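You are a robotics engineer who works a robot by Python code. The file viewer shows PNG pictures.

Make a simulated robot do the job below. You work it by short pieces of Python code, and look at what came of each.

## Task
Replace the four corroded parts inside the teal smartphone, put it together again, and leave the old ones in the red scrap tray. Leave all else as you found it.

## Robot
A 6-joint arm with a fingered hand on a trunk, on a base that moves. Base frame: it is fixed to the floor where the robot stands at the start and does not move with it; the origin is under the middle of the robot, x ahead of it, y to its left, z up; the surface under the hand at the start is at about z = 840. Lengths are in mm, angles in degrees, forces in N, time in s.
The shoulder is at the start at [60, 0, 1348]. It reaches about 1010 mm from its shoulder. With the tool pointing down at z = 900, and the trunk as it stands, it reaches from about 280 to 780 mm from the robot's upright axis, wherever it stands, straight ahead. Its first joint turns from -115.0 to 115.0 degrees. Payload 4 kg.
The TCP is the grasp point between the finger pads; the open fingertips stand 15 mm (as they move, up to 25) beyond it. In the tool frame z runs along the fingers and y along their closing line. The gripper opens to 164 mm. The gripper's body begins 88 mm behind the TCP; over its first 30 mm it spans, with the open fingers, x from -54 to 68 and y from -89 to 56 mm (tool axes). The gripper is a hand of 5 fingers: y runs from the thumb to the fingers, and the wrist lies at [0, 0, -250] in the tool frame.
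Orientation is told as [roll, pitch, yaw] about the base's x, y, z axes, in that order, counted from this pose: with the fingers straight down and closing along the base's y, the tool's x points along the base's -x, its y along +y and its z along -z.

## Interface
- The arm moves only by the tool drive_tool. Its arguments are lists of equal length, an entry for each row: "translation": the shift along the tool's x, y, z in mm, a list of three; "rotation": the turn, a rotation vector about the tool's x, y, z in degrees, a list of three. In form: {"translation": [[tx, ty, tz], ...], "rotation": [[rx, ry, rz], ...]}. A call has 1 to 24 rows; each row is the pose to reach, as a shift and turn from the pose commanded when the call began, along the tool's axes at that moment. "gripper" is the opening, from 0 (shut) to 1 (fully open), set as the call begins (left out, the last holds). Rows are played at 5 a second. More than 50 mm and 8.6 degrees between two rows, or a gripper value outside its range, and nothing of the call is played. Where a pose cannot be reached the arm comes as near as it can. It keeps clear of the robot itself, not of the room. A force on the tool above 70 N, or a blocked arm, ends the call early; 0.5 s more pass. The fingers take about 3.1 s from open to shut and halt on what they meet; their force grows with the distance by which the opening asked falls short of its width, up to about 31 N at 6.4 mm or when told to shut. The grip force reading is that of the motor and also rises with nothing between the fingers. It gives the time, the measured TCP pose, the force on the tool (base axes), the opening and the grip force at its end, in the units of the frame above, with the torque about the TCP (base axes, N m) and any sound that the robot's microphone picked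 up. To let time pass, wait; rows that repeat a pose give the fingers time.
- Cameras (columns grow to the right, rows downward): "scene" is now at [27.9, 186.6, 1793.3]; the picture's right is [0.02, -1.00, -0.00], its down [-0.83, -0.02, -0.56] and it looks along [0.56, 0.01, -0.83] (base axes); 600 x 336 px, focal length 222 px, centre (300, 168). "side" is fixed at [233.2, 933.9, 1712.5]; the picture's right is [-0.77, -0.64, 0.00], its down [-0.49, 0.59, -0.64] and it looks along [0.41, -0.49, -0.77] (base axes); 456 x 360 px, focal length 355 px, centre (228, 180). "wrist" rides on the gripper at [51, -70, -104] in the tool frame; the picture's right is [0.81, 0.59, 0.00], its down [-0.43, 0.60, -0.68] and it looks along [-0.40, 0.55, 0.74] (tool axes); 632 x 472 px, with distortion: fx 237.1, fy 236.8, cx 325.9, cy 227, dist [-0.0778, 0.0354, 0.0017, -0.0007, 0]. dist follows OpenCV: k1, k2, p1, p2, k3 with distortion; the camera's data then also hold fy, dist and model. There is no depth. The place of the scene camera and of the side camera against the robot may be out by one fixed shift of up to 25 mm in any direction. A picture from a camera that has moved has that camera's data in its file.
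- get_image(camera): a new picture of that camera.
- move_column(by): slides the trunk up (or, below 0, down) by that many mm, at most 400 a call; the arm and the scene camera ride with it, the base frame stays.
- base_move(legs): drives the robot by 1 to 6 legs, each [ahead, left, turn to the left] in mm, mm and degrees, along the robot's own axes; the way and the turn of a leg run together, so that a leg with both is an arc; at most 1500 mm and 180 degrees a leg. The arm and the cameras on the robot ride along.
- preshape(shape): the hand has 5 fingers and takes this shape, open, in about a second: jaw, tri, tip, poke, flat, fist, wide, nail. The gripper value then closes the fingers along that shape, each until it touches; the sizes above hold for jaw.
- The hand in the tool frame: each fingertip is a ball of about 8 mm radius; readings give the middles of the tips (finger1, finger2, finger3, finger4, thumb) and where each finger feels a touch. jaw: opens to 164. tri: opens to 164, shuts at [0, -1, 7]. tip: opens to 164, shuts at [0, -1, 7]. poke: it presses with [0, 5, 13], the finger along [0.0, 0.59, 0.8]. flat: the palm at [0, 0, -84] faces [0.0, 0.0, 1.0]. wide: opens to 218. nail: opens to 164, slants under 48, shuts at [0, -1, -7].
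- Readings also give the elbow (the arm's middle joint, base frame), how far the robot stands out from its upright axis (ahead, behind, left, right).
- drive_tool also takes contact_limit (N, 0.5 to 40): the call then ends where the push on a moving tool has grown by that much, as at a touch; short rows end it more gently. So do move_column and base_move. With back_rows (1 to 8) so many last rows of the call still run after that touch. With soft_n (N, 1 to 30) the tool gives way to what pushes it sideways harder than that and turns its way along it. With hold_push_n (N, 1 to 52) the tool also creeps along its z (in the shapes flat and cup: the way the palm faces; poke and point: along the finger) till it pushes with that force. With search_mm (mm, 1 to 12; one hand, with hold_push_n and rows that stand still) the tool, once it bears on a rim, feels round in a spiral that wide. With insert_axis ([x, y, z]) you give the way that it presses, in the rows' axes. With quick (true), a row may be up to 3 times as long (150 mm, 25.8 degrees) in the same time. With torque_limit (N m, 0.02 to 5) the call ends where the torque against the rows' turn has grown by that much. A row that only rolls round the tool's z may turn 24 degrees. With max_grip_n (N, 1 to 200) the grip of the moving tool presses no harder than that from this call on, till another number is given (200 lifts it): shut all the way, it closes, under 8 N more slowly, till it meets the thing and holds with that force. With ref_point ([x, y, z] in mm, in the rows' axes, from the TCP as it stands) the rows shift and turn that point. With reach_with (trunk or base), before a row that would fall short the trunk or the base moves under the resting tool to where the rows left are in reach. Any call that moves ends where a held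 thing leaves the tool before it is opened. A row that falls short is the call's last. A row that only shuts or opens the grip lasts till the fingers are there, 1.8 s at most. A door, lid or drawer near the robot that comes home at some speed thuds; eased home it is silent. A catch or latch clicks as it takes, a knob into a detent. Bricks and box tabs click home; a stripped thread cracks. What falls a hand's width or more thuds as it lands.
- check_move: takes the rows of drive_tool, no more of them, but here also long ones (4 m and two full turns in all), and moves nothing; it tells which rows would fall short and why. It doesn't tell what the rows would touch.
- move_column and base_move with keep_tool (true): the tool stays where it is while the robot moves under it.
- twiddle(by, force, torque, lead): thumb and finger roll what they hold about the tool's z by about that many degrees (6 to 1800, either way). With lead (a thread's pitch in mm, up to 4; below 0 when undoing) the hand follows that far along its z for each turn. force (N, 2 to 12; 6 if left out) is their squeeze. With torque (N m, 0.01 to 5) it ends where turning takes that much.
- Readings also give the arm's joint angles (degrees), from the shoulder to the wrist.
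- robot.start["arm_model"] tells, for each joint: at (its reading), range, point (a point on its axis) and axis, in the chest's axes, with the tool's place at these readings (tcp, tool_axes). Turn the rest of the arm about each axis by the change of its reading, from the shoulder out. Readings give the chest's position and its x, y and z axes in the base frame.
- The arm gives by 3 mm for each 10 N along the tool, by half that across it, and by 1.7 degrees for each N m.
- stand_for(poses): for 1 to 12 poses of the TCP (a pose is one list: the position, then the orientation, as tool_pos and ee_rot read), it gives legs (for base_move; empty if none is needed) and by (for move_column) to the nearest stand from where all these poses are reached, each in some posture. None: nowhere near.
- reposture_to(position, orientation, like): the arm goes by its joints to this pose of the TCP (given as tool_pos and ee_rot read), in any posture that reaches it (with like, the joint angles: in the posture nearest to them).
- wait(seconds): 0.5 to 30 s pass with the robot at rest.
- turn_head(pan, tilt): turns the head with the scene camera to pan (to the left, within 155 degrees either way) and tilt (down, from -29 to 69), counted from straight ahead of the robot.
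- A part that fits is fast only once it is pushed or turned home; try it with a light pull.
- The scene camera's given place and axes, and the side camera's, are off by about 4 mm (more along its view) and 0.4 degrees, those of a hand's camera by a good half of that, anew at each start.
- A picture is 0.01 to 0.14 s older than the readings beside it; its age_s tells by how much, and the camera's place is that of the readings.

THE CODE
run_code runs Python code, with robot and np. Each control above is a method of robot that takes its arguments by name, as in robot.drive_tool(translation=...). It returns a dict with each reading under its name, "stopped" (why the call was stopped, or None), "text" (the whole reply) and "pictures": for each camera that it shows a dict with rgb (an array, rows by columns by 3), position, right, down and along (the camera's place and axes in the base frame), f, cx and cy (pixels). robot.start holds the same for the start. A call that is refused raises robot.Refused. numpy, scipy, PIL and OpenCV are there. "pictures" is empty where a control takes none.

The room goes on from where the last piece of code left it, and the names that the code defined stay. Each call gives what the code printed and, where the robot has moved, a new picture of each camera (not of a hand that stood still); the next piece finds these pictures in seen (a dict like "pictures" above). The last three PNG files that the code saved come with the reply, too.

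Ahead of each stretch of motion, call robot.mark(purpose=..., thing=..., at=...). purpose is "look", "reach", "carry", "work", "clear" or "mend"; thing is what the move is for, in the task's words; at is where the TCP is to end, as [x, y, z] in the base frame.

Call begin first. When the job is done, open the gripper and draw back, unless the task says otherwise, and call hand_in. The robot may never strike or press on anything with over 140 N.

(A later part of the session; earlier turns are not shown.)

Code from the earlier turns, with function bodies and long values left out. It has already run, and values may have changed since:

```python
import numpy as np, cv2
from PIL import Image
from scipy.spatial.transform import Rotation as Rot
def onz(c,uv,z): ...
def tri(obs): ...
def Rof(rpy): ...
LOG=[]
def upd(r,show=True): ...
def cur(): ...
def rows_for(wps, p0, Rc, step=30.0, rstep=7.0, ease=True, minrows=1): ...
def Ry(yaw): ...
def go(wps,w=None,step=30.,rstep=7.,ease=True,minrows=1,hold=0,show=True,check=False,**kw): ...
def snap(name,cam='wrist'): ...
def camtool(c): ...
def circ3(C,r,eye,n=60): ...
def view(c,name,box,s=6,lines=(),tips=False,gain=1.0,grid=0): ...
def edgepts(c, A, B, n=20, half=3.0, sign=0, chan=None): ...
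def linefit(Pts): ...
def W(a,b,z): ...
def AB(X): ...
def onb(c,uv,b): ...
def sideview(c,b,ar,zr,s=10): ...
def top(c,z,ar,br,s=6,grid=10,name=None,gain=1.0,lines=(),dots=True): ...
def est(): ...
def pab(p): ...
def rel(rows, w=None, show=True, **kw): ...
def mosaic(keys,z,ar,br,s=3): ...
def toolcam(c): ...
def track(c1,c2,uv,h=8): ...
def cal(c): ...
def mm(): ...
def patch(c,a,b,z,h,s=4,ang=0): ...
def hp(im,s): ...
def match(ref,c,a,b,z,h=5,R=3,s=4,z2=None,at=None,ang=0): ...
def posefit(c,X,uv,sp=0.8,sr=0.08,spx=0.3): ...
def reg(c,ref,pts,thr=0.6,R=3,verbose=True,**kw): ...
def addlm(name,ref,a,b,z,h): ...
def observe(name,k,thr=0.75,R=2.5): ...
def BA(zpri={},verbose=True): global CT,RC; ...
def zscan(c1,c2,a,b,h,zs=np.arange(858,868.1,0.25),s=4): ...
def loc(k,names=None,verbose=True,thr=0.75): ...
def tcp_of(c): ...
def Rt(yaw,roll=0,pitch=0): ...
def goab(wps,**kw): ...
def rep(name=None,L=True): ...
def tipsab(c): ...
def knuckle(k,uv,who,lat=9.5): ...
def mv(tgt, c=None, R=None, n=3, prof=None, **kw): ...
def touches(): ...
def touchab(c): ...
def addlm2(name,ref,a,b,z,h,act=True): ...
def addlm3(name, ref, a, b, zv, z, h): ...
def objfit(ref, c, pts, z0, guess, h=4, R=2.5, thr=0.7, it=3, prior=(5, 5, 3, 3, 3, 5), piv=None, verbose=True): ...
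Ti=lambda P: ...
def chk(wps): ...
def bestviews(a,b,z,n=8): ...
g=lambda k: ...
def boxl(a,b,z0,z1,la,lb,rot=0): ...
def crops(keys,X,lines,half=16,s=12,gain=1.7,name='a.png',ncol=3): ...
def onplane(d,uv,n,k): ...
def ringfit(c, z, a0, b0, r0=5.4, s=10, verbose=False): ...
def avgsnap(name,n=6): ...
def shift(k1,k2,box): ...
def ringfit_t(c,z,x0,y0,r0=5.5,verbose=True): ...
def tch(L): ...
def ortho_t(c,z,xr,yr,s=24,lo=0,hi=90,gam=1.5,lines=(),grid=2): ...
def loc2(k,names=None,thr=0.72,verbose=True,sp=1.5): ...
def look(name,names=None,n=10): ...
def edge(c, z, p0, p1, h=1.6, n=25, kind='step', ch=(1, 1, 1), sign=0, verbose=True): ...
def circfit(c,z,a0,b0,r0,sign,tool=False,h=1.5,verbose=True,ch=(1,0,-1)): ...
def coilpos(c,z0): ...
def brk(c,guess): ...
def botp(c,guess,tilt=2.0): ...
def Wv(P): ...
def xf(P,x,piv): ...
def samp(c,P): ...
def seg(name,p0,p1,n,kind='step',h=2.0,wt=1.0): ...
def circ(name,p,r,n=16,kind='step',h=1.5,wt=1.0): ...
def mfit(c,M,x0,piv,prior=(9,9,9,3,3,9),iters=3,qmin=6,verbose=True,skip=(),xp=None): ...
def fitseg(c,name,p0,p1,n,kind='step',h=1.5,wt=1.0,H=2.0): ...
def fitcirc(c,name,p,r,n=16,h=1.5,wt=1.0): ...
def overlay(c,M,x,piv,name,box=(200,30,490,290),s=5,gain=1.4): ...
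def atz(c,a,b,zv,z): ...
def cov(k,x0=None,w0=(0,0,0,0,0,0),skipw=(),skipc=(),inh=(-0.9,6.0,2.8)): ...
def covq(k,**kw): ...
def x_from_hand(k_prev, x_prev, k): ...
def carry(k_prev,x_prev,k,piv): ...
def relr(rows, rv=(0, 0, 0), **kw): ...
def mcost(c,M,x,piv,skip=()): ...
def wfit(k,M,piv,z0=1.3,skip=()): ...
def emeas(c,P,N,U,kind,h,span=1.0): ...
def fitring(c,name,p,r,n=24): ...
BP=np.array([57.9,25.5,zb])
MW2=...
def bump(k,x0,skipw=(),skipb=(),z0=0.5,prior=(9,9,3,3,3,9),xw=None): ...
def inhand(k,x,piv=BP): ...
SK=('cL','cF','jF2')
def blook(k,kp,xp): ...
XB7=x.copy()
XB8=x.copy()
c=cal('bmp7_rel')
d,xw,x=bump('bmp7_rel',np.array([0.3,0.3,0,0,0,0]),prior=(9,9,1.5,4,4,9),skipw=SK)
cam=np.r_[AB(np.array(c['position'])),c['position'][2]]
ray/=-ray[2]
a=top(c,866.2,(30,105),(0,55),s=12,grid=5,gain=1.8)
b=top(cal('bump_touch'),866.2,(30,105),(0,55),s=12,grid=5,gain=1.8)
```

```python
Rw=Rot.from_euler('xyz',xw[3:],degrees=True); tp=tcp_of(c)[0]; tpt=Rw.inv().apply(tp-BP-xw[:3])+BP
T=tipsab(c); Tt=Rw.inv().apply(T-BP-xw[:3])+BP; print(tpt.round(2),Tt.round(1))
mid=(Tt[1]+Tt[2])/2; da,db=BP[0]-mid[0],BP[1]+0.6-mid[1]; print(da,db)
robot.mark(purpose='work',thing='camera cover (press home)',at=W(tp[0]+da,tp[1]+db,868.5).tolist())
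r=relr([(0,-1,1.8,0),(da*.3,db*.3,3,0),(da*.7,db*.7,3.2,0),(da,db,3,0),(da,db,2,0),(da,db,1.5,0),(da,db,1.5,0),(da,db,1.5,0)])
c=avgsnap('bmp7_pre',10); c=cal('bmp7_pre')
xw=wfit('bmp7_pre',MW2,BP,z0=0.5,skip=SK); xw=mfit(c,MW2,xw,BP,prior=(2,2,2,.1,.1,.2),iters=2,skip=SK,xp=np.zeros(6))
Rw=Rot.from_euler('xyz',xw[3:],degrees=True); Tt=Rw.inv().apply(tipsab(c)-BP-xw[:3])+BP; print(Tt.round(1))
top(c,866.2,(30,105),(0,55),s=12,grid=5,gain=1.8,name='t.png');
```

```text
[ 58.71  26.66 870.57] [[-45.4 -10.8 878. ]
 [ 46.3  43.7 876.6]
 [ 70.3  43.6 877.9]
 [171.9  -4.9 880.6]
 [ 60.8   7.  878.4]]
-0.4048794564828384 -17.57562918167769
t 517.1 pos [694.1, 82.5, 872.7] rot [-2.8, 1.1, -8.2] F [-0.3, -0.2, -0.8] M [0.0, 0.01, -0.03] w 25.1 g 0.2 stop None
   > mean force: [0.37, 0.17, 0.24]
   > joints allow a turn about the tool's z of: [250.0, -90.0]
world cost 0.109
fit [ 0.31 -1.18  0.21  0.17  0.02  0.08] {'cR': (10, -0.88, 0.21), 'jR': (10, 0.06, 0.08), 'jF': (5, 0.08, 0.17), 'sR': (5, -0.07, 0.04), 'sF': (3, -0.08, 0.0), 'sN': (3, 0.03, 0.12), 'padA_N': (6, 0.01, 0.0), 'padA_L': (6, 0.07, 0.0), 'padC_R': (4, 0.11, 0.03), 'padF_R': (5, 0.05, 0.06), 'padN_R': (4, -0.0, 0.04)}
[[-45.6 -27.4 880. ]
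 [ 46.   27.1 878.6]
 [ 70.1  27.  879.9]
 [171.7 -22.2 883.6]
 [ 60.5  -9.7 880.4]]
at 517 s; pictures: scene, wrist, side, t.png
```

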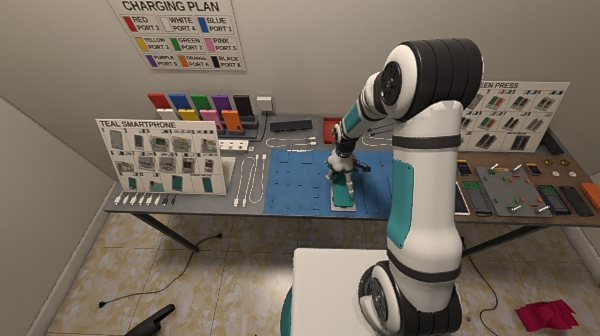

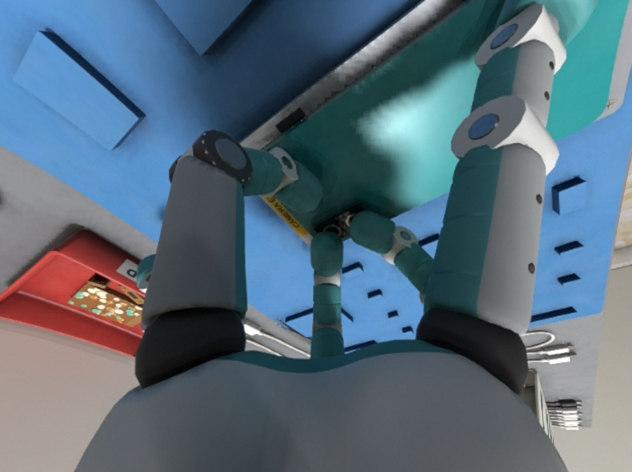

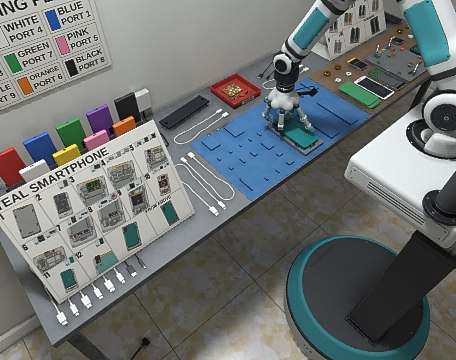

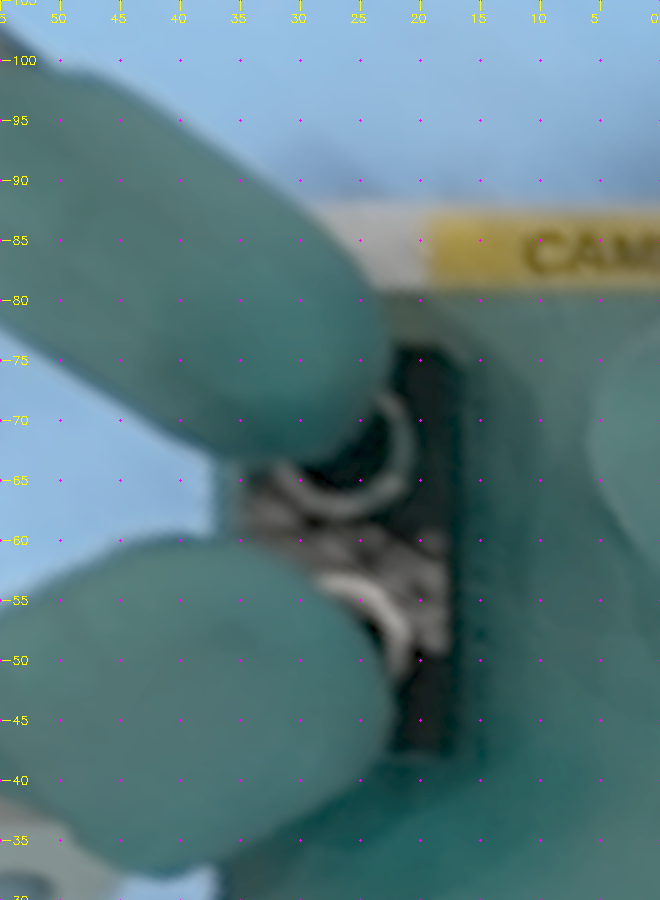

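```python
r=relr([(0,0,-1.5,0),(0,0,-2.5,0),(0,0,-3.5,0),(0,0,-4.5,0),(0,0,-5.5,0),(0,0,-6.5,0),(0,0,-7.5,0),(0,0,-7.5,0),(0,0,-7.5,0)],contact_limit=8)
c=avgsnap('bmp7_press',10); c=cal('bmp7_press'); touchab(c)
top(c,866.2,(30,105),(0,55),s=12,grid=5,gain=1.8,name='t.png');
```

```text
t 519.2 pos [695.5, 82.2, 870.7] rot [-2.6, 0.9, -8.3] F [-1.4, -0.1, 4.3] M [0.06, -0.03, -0.01] w 23.9 g 0.0 stop stopped in row 8: the force on the tool changed by as much as was asked; the commanded pose now lies on the row's line, as far along as the tool got
   > touch: [-, [11.1, 16.5, 0.9], [-11.4, 16.0, -0.4], -, -]
   > joints allow a turn about the tool's z of: [250.0, -90.0]
   > heard: snap
   > stopped in row 8: the force on the tool changed by as much as was asked; the commanded pose now lies on the row's line, as far along as the tool got
  touch f2 [ 48.59  24.87 869.23] off [-0.1  0.3  7.4]
  touch f3 [ 71.11  25.11 870.19] off [-0.6  0.2  6.9]
at 519 s; pictures: scene, wrist, side, t.png
```

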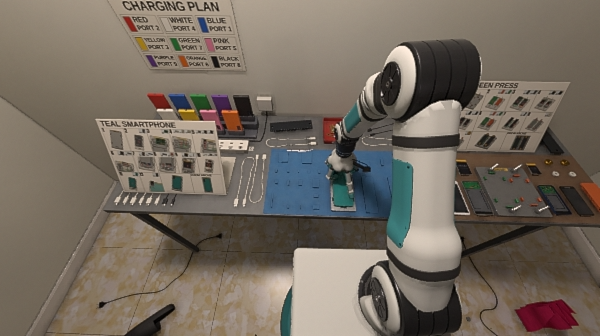

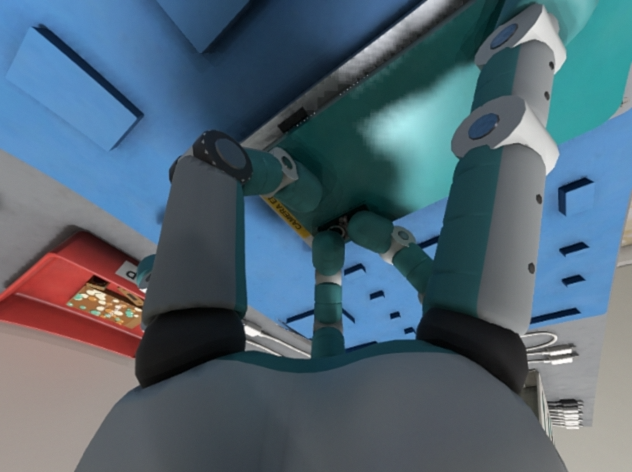

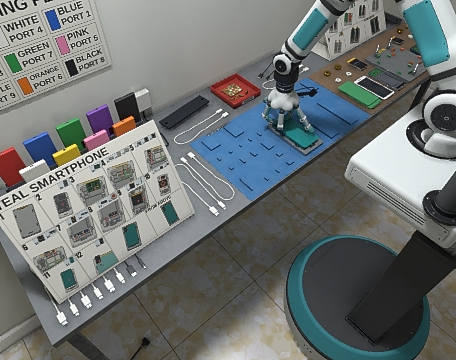

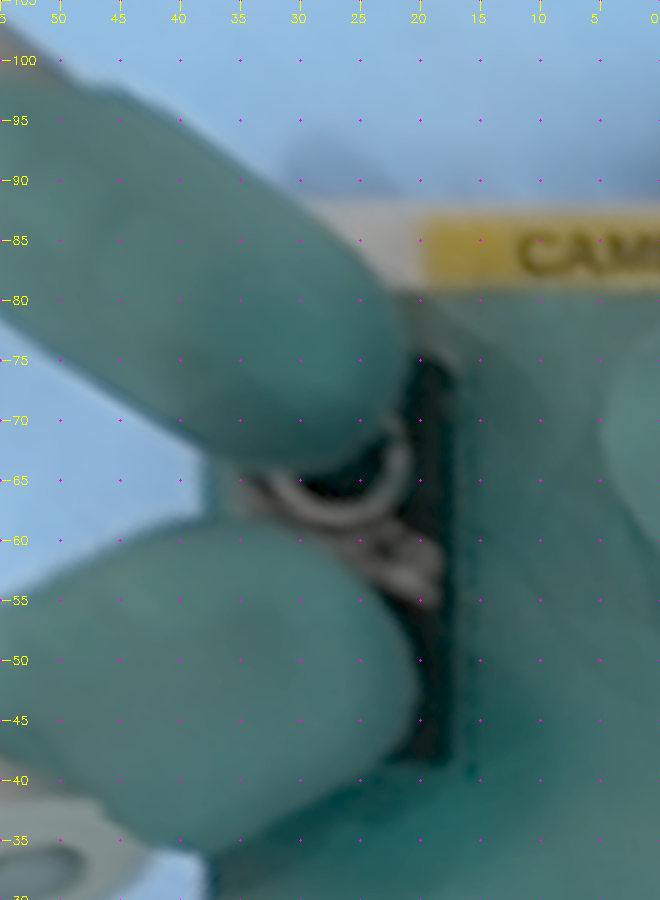

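```python
robot.mark(purpose='clear',thing='camera cover',at=W(55,12,895).tolist())
r=relr([(0,0,3,0),(0,0,8,0.2),(-1,1,15,0.5),(-3,2,21,0.8),(-4,3,24,1),(-4,3,24,1),(-4,3,24,1),(-4,3,24,1)],rv=(2.6,-0.9,0),w=46)
c=avgsnap('fin1',12); c=cal('fin1')
for sk in [SK+('cR',),('cL','cR','jF2')]:
    d,xw,x=bump('fin1',np.array([0.2,0.0,0,0,0,0]),prior=(9,9,1.5,4,4,9),skipw=sk)
    cam=np.r_[AB(np.array(c['position'])),c['position'][2]]; ray=(BP+x[:3]-cam); ray/=-ray[2]; print('on seat height',(d[:3]+ray*d[2]).round(2))
a=top(c,866.2,(30,105),(0,55),s=12,grid=5,gain=1.8); b=top(cal('bump_touch'),866.2,(30,105),(0,55),s=12,grid=5,gain=1.8)
Image.fromarray(np.hstack([a,b])).save('t.png')
```

```text
t 520.9 pos [692.1, 86.9, 892.5] rot [-0.2, 0.1, -8.2] F [-1.5, -0.6, -0.8] M [-0.01, 0.03, -0.01] w 48.0 g 0.1 stop None
   > mean force: [0.08, 0.14, 0.05]
   > joints allow a turn about the tool's z of: [250.0, -80.0]
world cost 0.054
fit [ 0.06  0.1   0.32  0.21  0.05 -0.03] {'jR': (10, 0.03, 0.06), 'jF': (5, 0.02, 0.05), 'sR': (5, -0.05, 0.04), 'sF': (3, -0.01, 0.04), 'sN': (3, -0.02, 0.03), 'padA_N': (6, 0.01, 0.01), 'padA_L': (6, 0.09, 0.03), 'padC_R': (4, 0.1, 0.05), 'padF_R': (6, -0.03, 0.09), 'padN_R': (3, 0.02, 0.01)}
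fit [ 0.06  0.93 -0.49 -0.08 -0.4  -1.74] {'ringN': (24, -0.03, 0.04), 'ringF': (24, 0.02, 0.04), 'bN': (5, -0.42, 0.18)}
>> fin1 off seat [-0.    0.84 -0.81] [-0.29 -0.45 -1.7 ] in hand [ -1.92 -13.63  24.79]
on seat height [-0.3   0.31  0.  ]
world cost 0.074
fit [-0.05  0.11  0.33  0.2   0.08  0.01] {'cF': (6, 0.14, 0.06), 'jR': (10, 0.05, 0.06), 'jF': (5, -0.11, 0.11), 'sR': (5, -0.06, 0.04), 'sF': (3, -0.06, 0.04), 'sN': (3, -0.08, 0.03), 'padA_N': (6, -0.0, 0.01), 'padA_L': (6, 0.03, 0.02), 'padC_R': (4, 0.1, 0.06), 'padF_R': (6, -0.04, 0.09), 'padN_R': (4, 0.03, 0.03)}
fit [ 0.06  0.93 -0.49 -0.08 -0.4  -1.74] {'ringN': (24, -0.03, 0.04), 'ringF': (24, 0.02, 0.04), 'bN': (5, -0.42, 0.18)}
>> fin1 off seat [ 0.11  0.83 -0.82] [-0.28 -0.49 -1.75] in hand [ -1.92 -13.63  24.79]
on seat height [-0.2   0.29  0.  ]
at 521 s; pictures: scene, wrist, side, t.png
```

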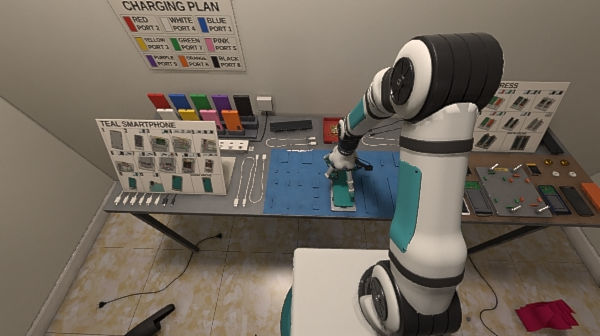

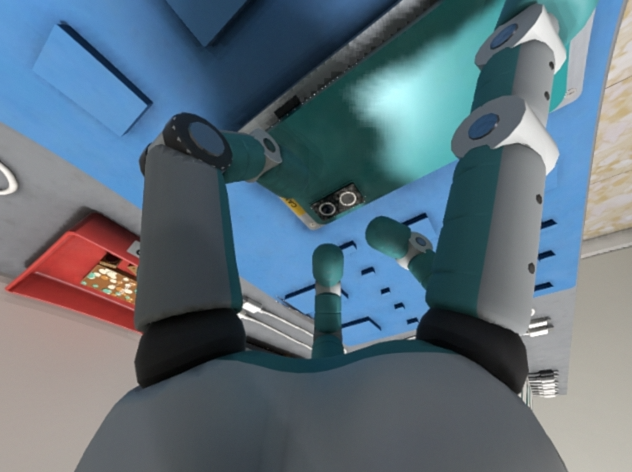

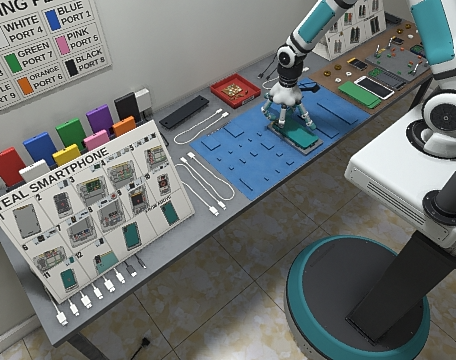

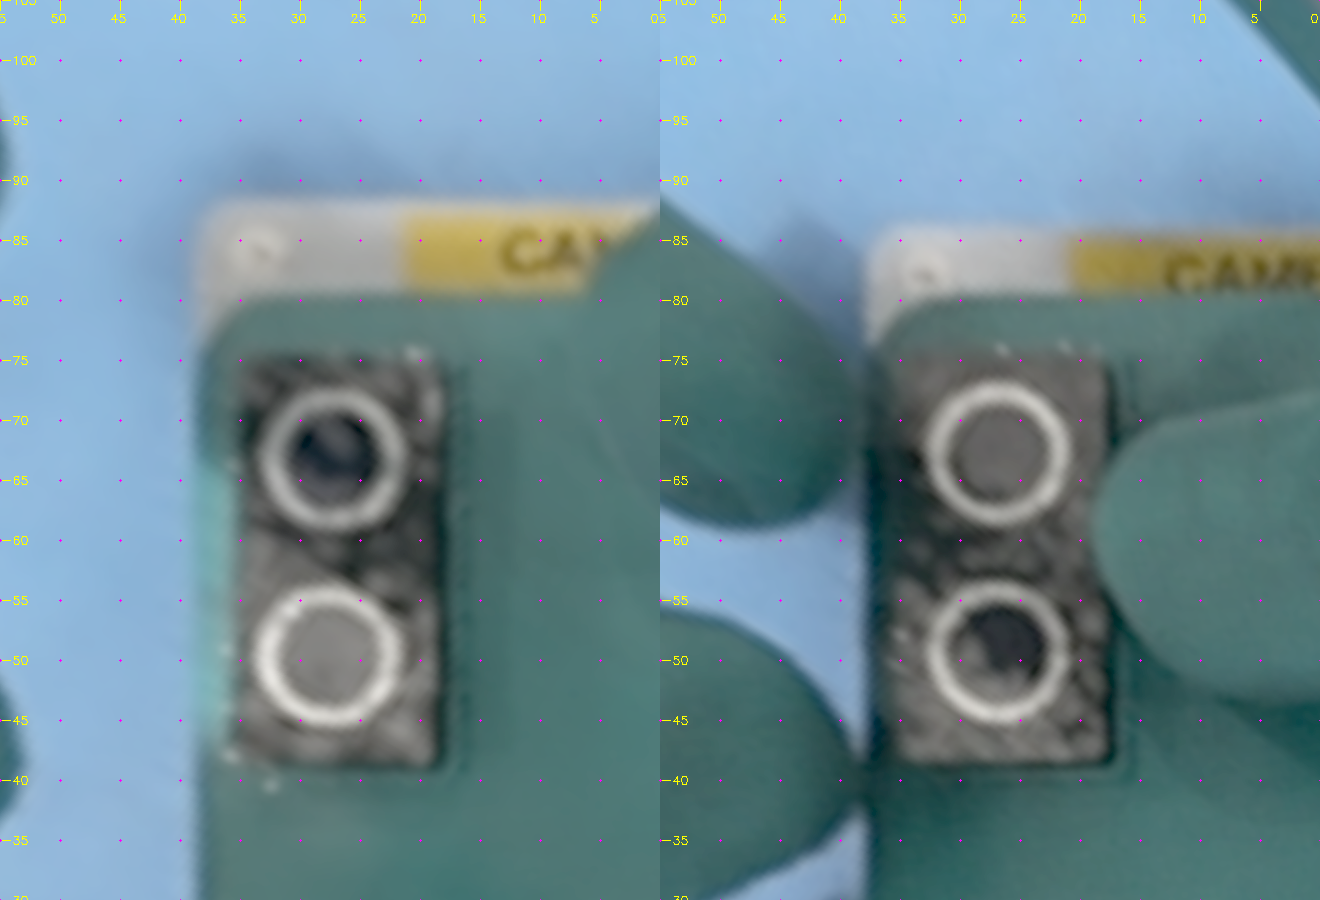

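```python
wps=[(52,8,930,1.8),(30,-40,990,0),(10,-110,1020,0)]
print(goab(wps,check=True,step=25,hold=2).split('\n')[0])
robot.mark(purpose='clear',thing='teal smartphone',at=W(10,-110,1020).tolist())
r=goab(wps,w=164,step=22,hold=3)
c=avgsnap('fin2',12)
Image.fromarray(cv2.resize(c['rgb'],None,fx=2.4,fy=2.4,interpolation=cv2.INTER_CUBIC)).save('w.png')
def avgcam(cam,n=12):
    return np.mean([robot.get_image(camera=cam)['pictures'][cam]['rgb'] for i in range(n)],0).round().astype(np.uint8)
S=avgcam('scene'); D=avgcam('side')
Image.fromarray(cv2.resize(S[95:235,250:440],None,fx=8,fy=8,interpolation=cv2.INTER_CUBIC)).save('s.png')
S0=robot.start['pictures']['side']['rgb']
Image.fromarray(np.hstack([cv2.resize(x[20:250,100:456],None,fx=2.5,fy=2.5,interpolation=cv2.INTER_CUBIC) for x in (S0,D)])).save('d.png')
```

```text
every row is in reach
t 524.0 pos [624.8, -26.6, 1019.2] rot [0.4, -0.2, -10.0] F [0.3, 0.2, 0.1] M [-0.01, 0.01, -0.01] w 163.9 g 0.0 stop None
   > mean force: [-0.24, -0.16, 0.29]
   > joints allow a turn about the tool's z of: [270.0, -70.0]
at 524 s; pictures: scene, wrist, side, w.png, s.png, d.png
```

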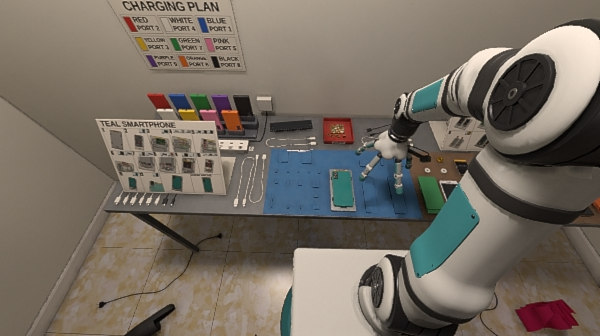

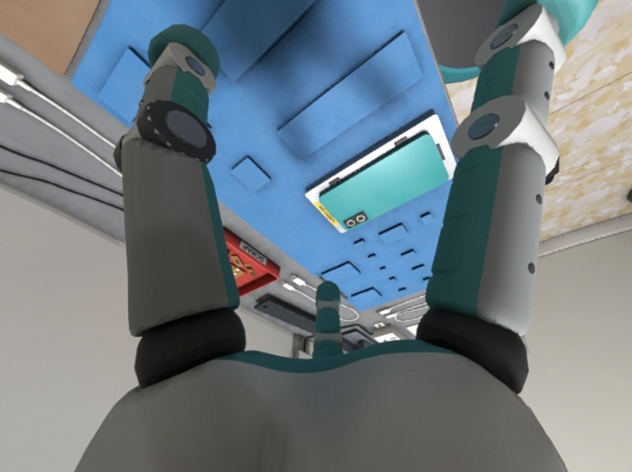

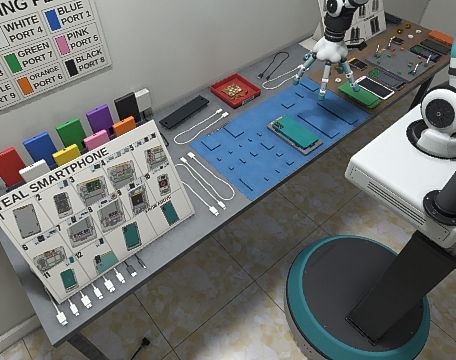

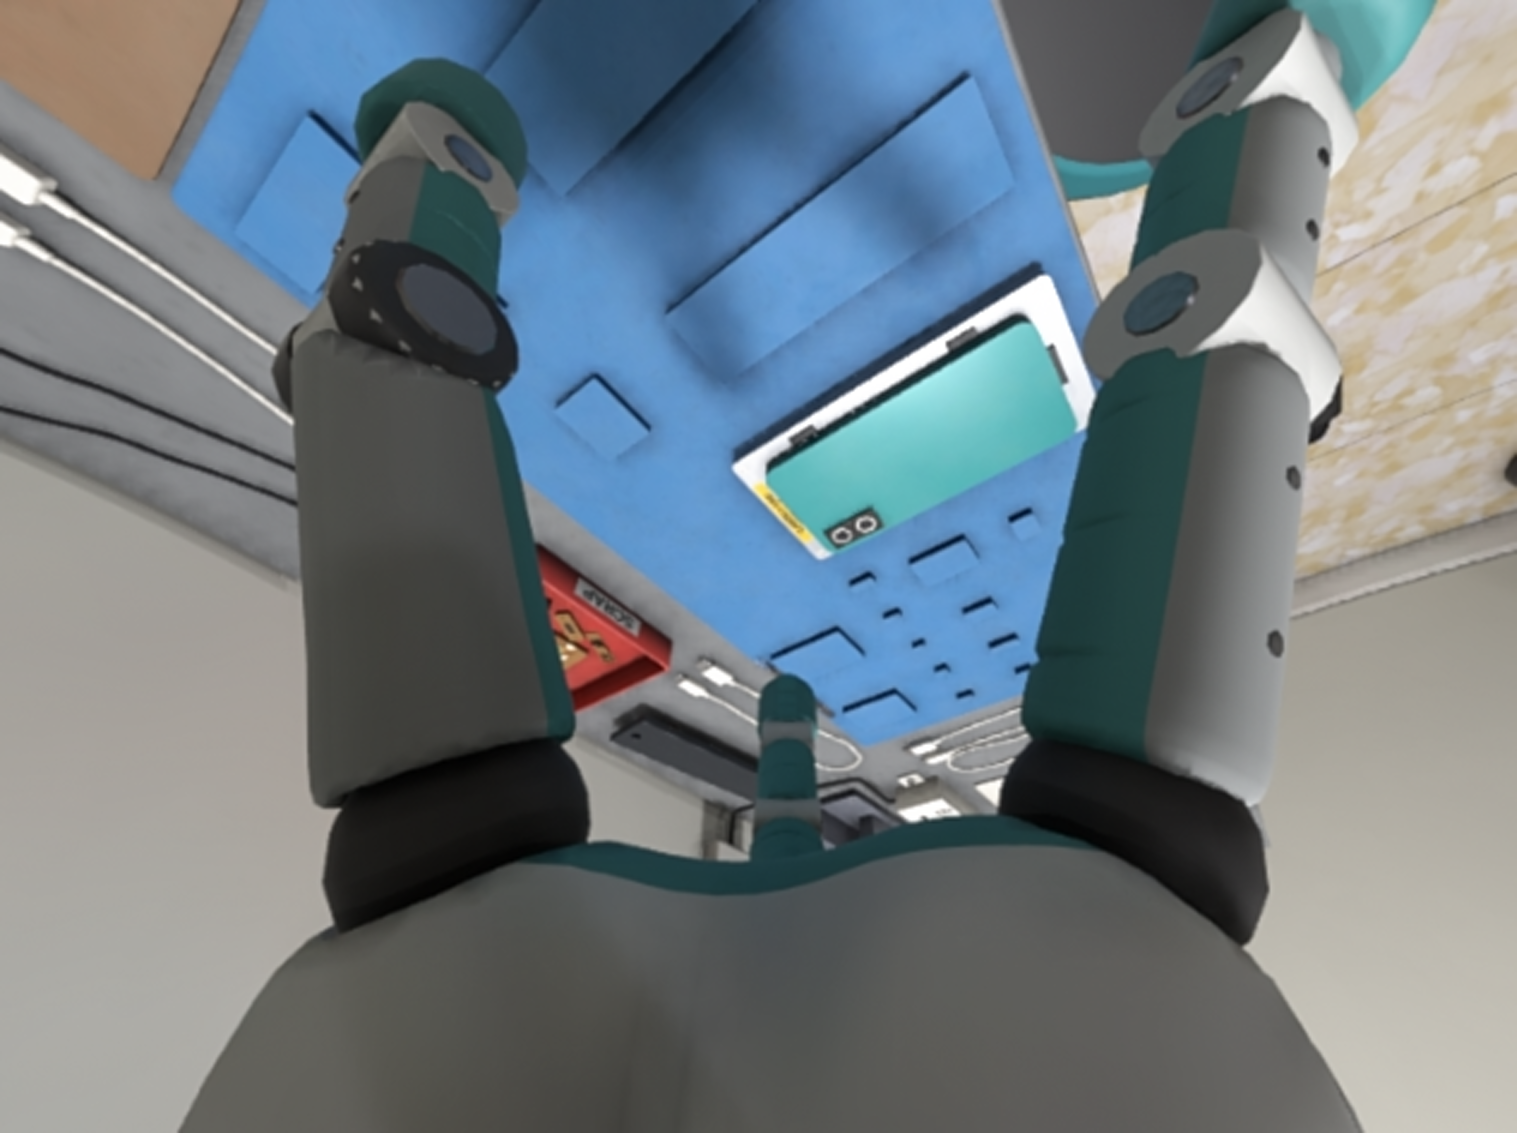

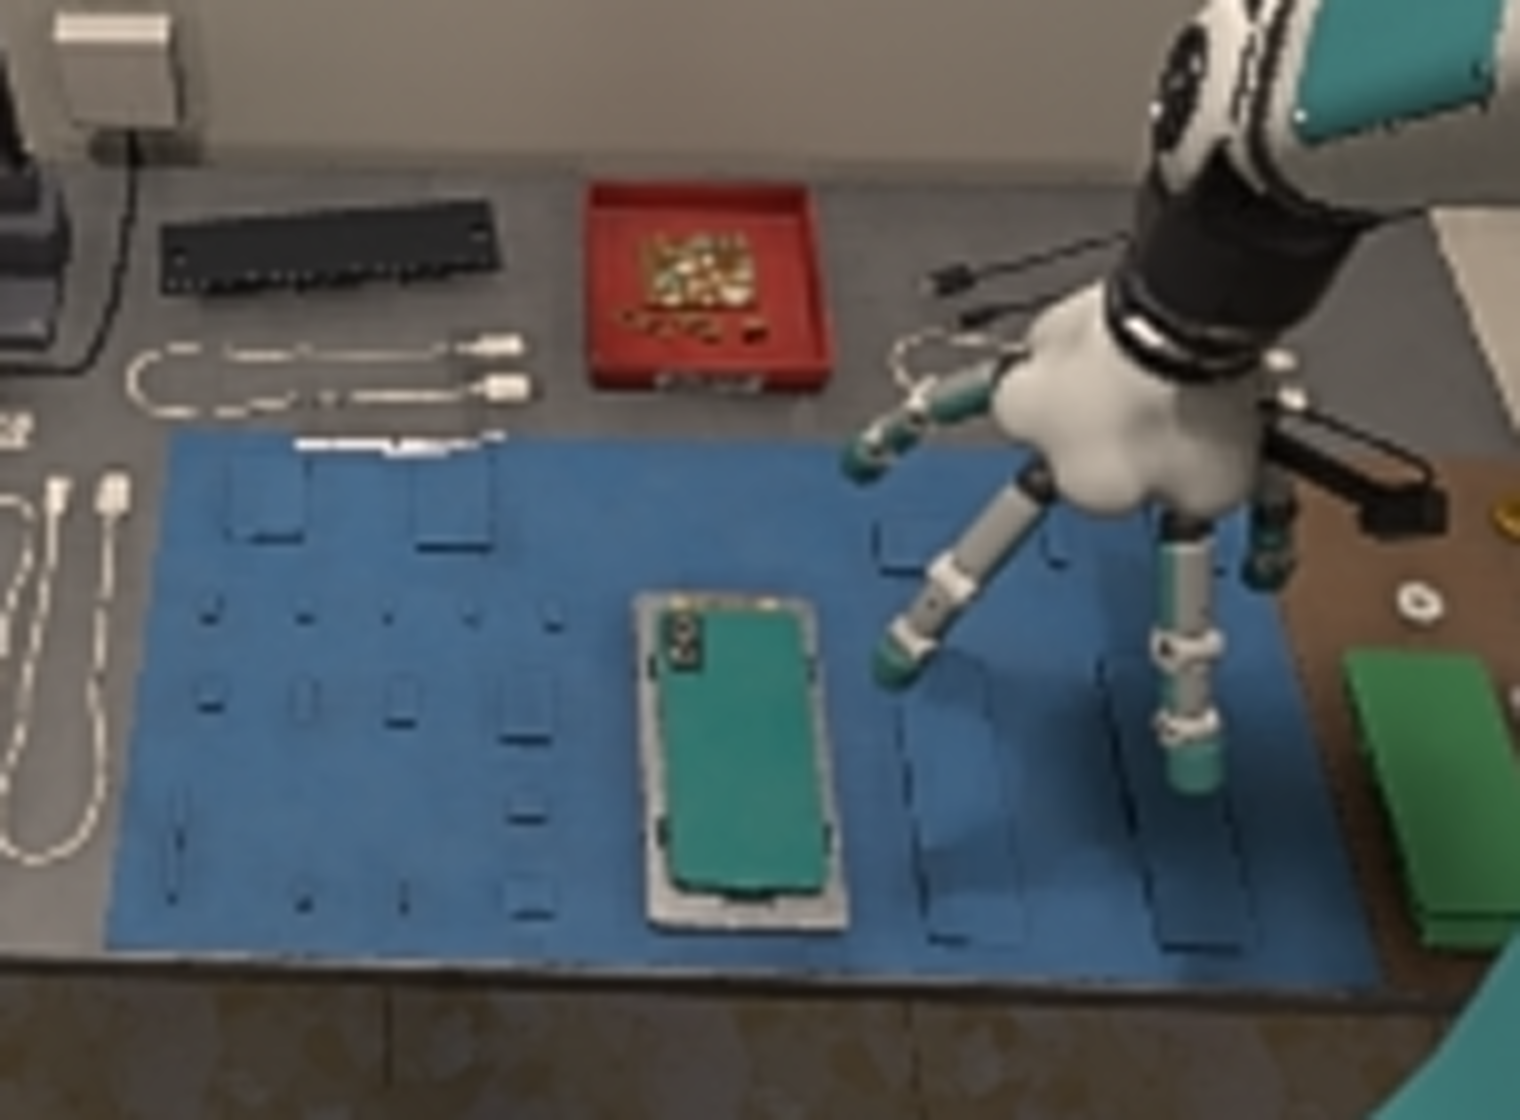

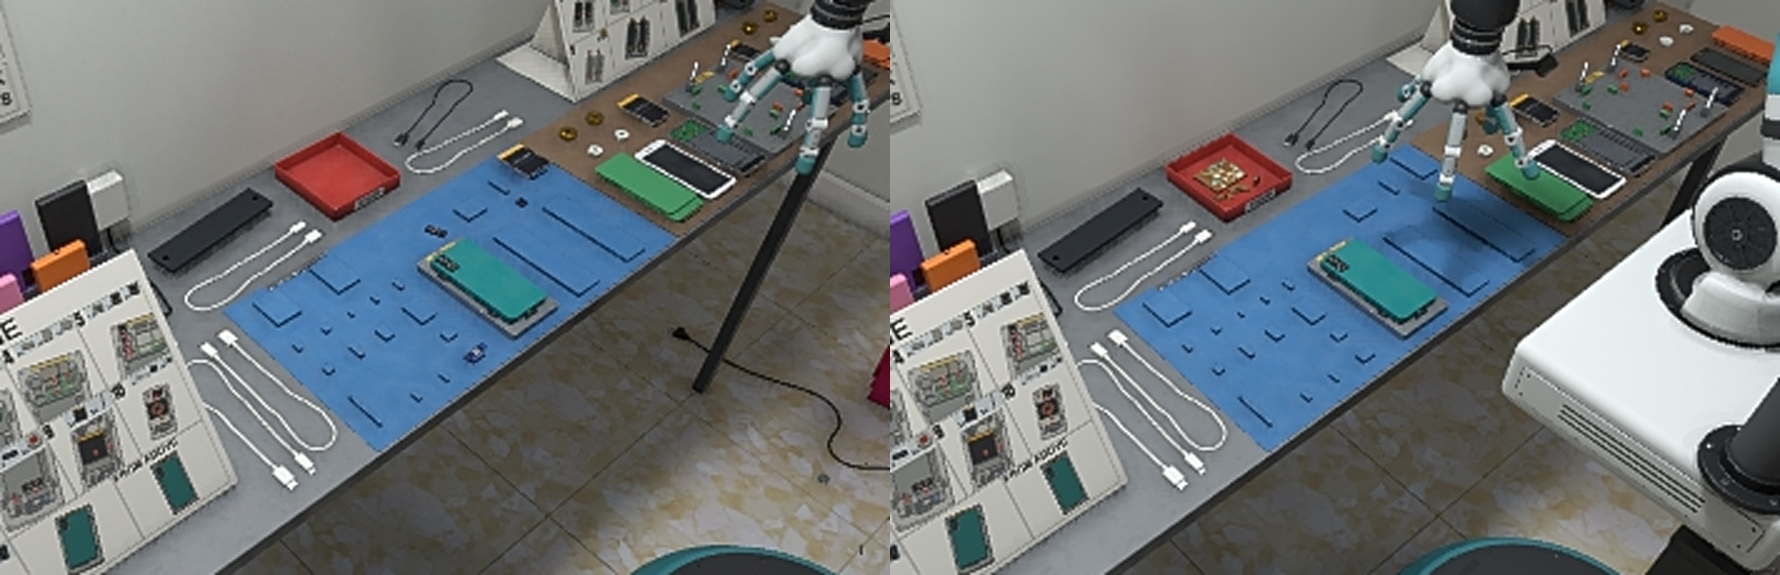

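```python
print([(l['time'],x[7:]) for l in LOG for x in l['text'].split('\n') if x.startswith('heard')])
a=view(cal('bmp7_over'),None,(0,200,170,355),5,gain=1.3); b=view(cal('fin2'),None,(200,205,310,305),7.75,gain=1.3)
d=cv2.resize(D[68:112,205:265],None,fx=12,fy=12,interpolation=cv2.INTER_CUBIC)
h=min(a.shape[0],b.shape[0]); Image.fromarray(np.hstack([a[:h],b[:h]])).save('t.png'); Image.fromarray(d).save('t2.png')
```

```text
[(26.7, 'pop'), (45.5, 'pop'), (70.8, 'pop'), (129.0, 'pop'), (153.8, 'pop'), (182.6, 'pop'), (221.6, 'pop'), (259.2, 'pop'), (279.1, 'pop'), (327.0, 'snap'), (361.6, 'snap'), (377.6, 'snap'), (402.4, 'snap'), (418.8, 'snap'), (442.0, 'snap'), (469.3, 'snap'), (488.5, 'snap'), (519.2, 'snap')]
at 524 s; pictures: t.png, t2.png
```

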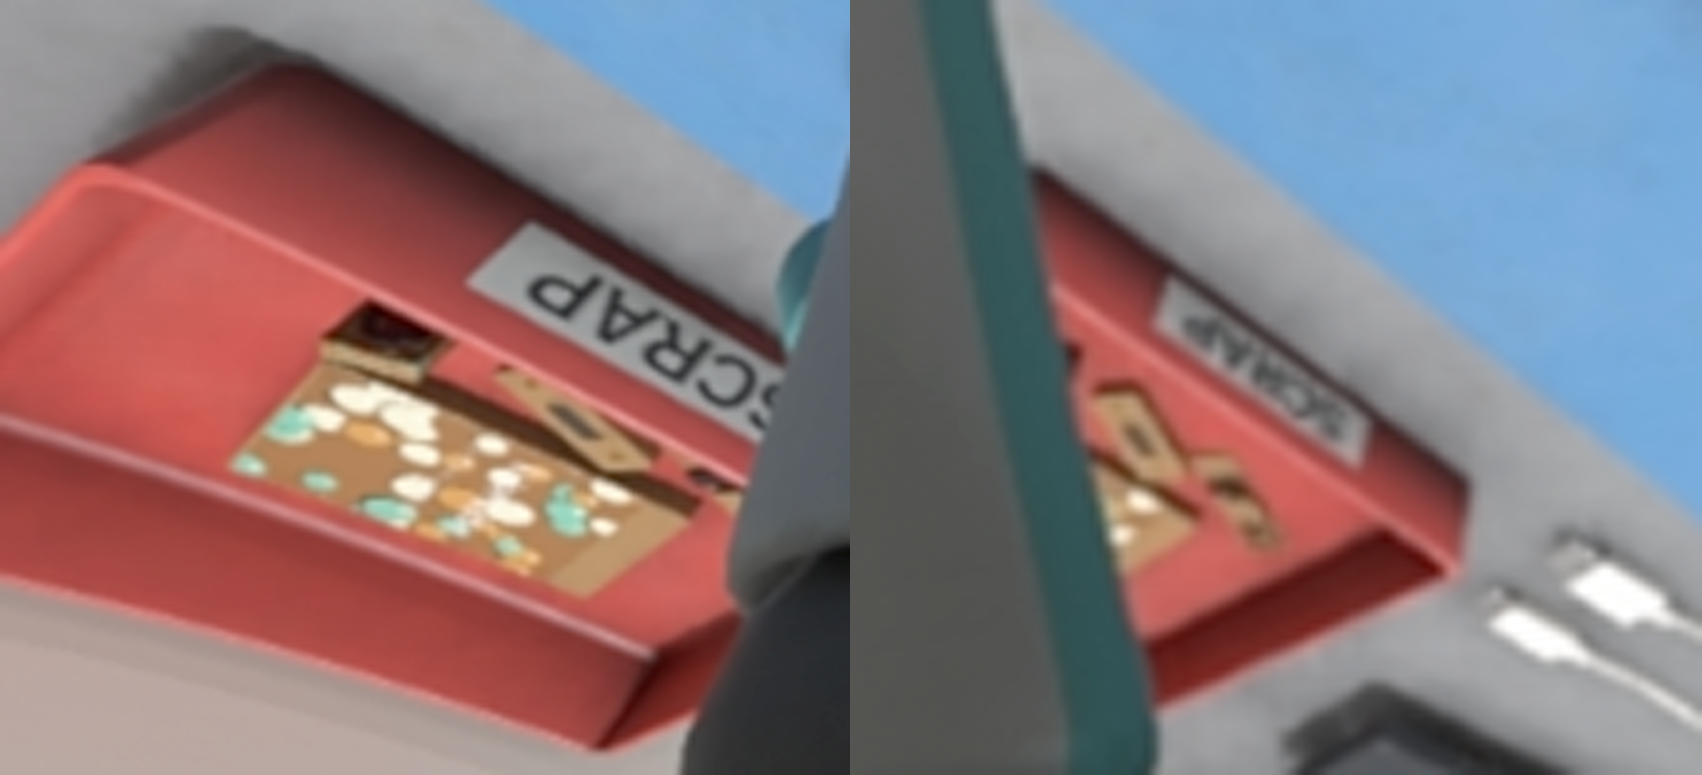

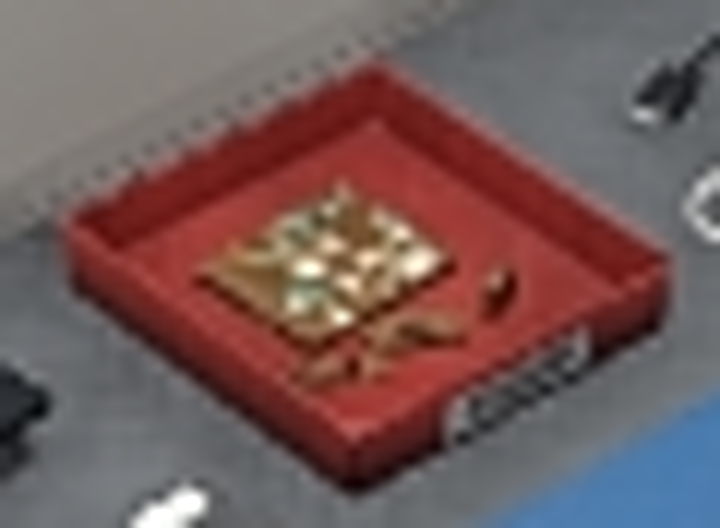

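Request:
hand_in()

```text
Handed in.
```

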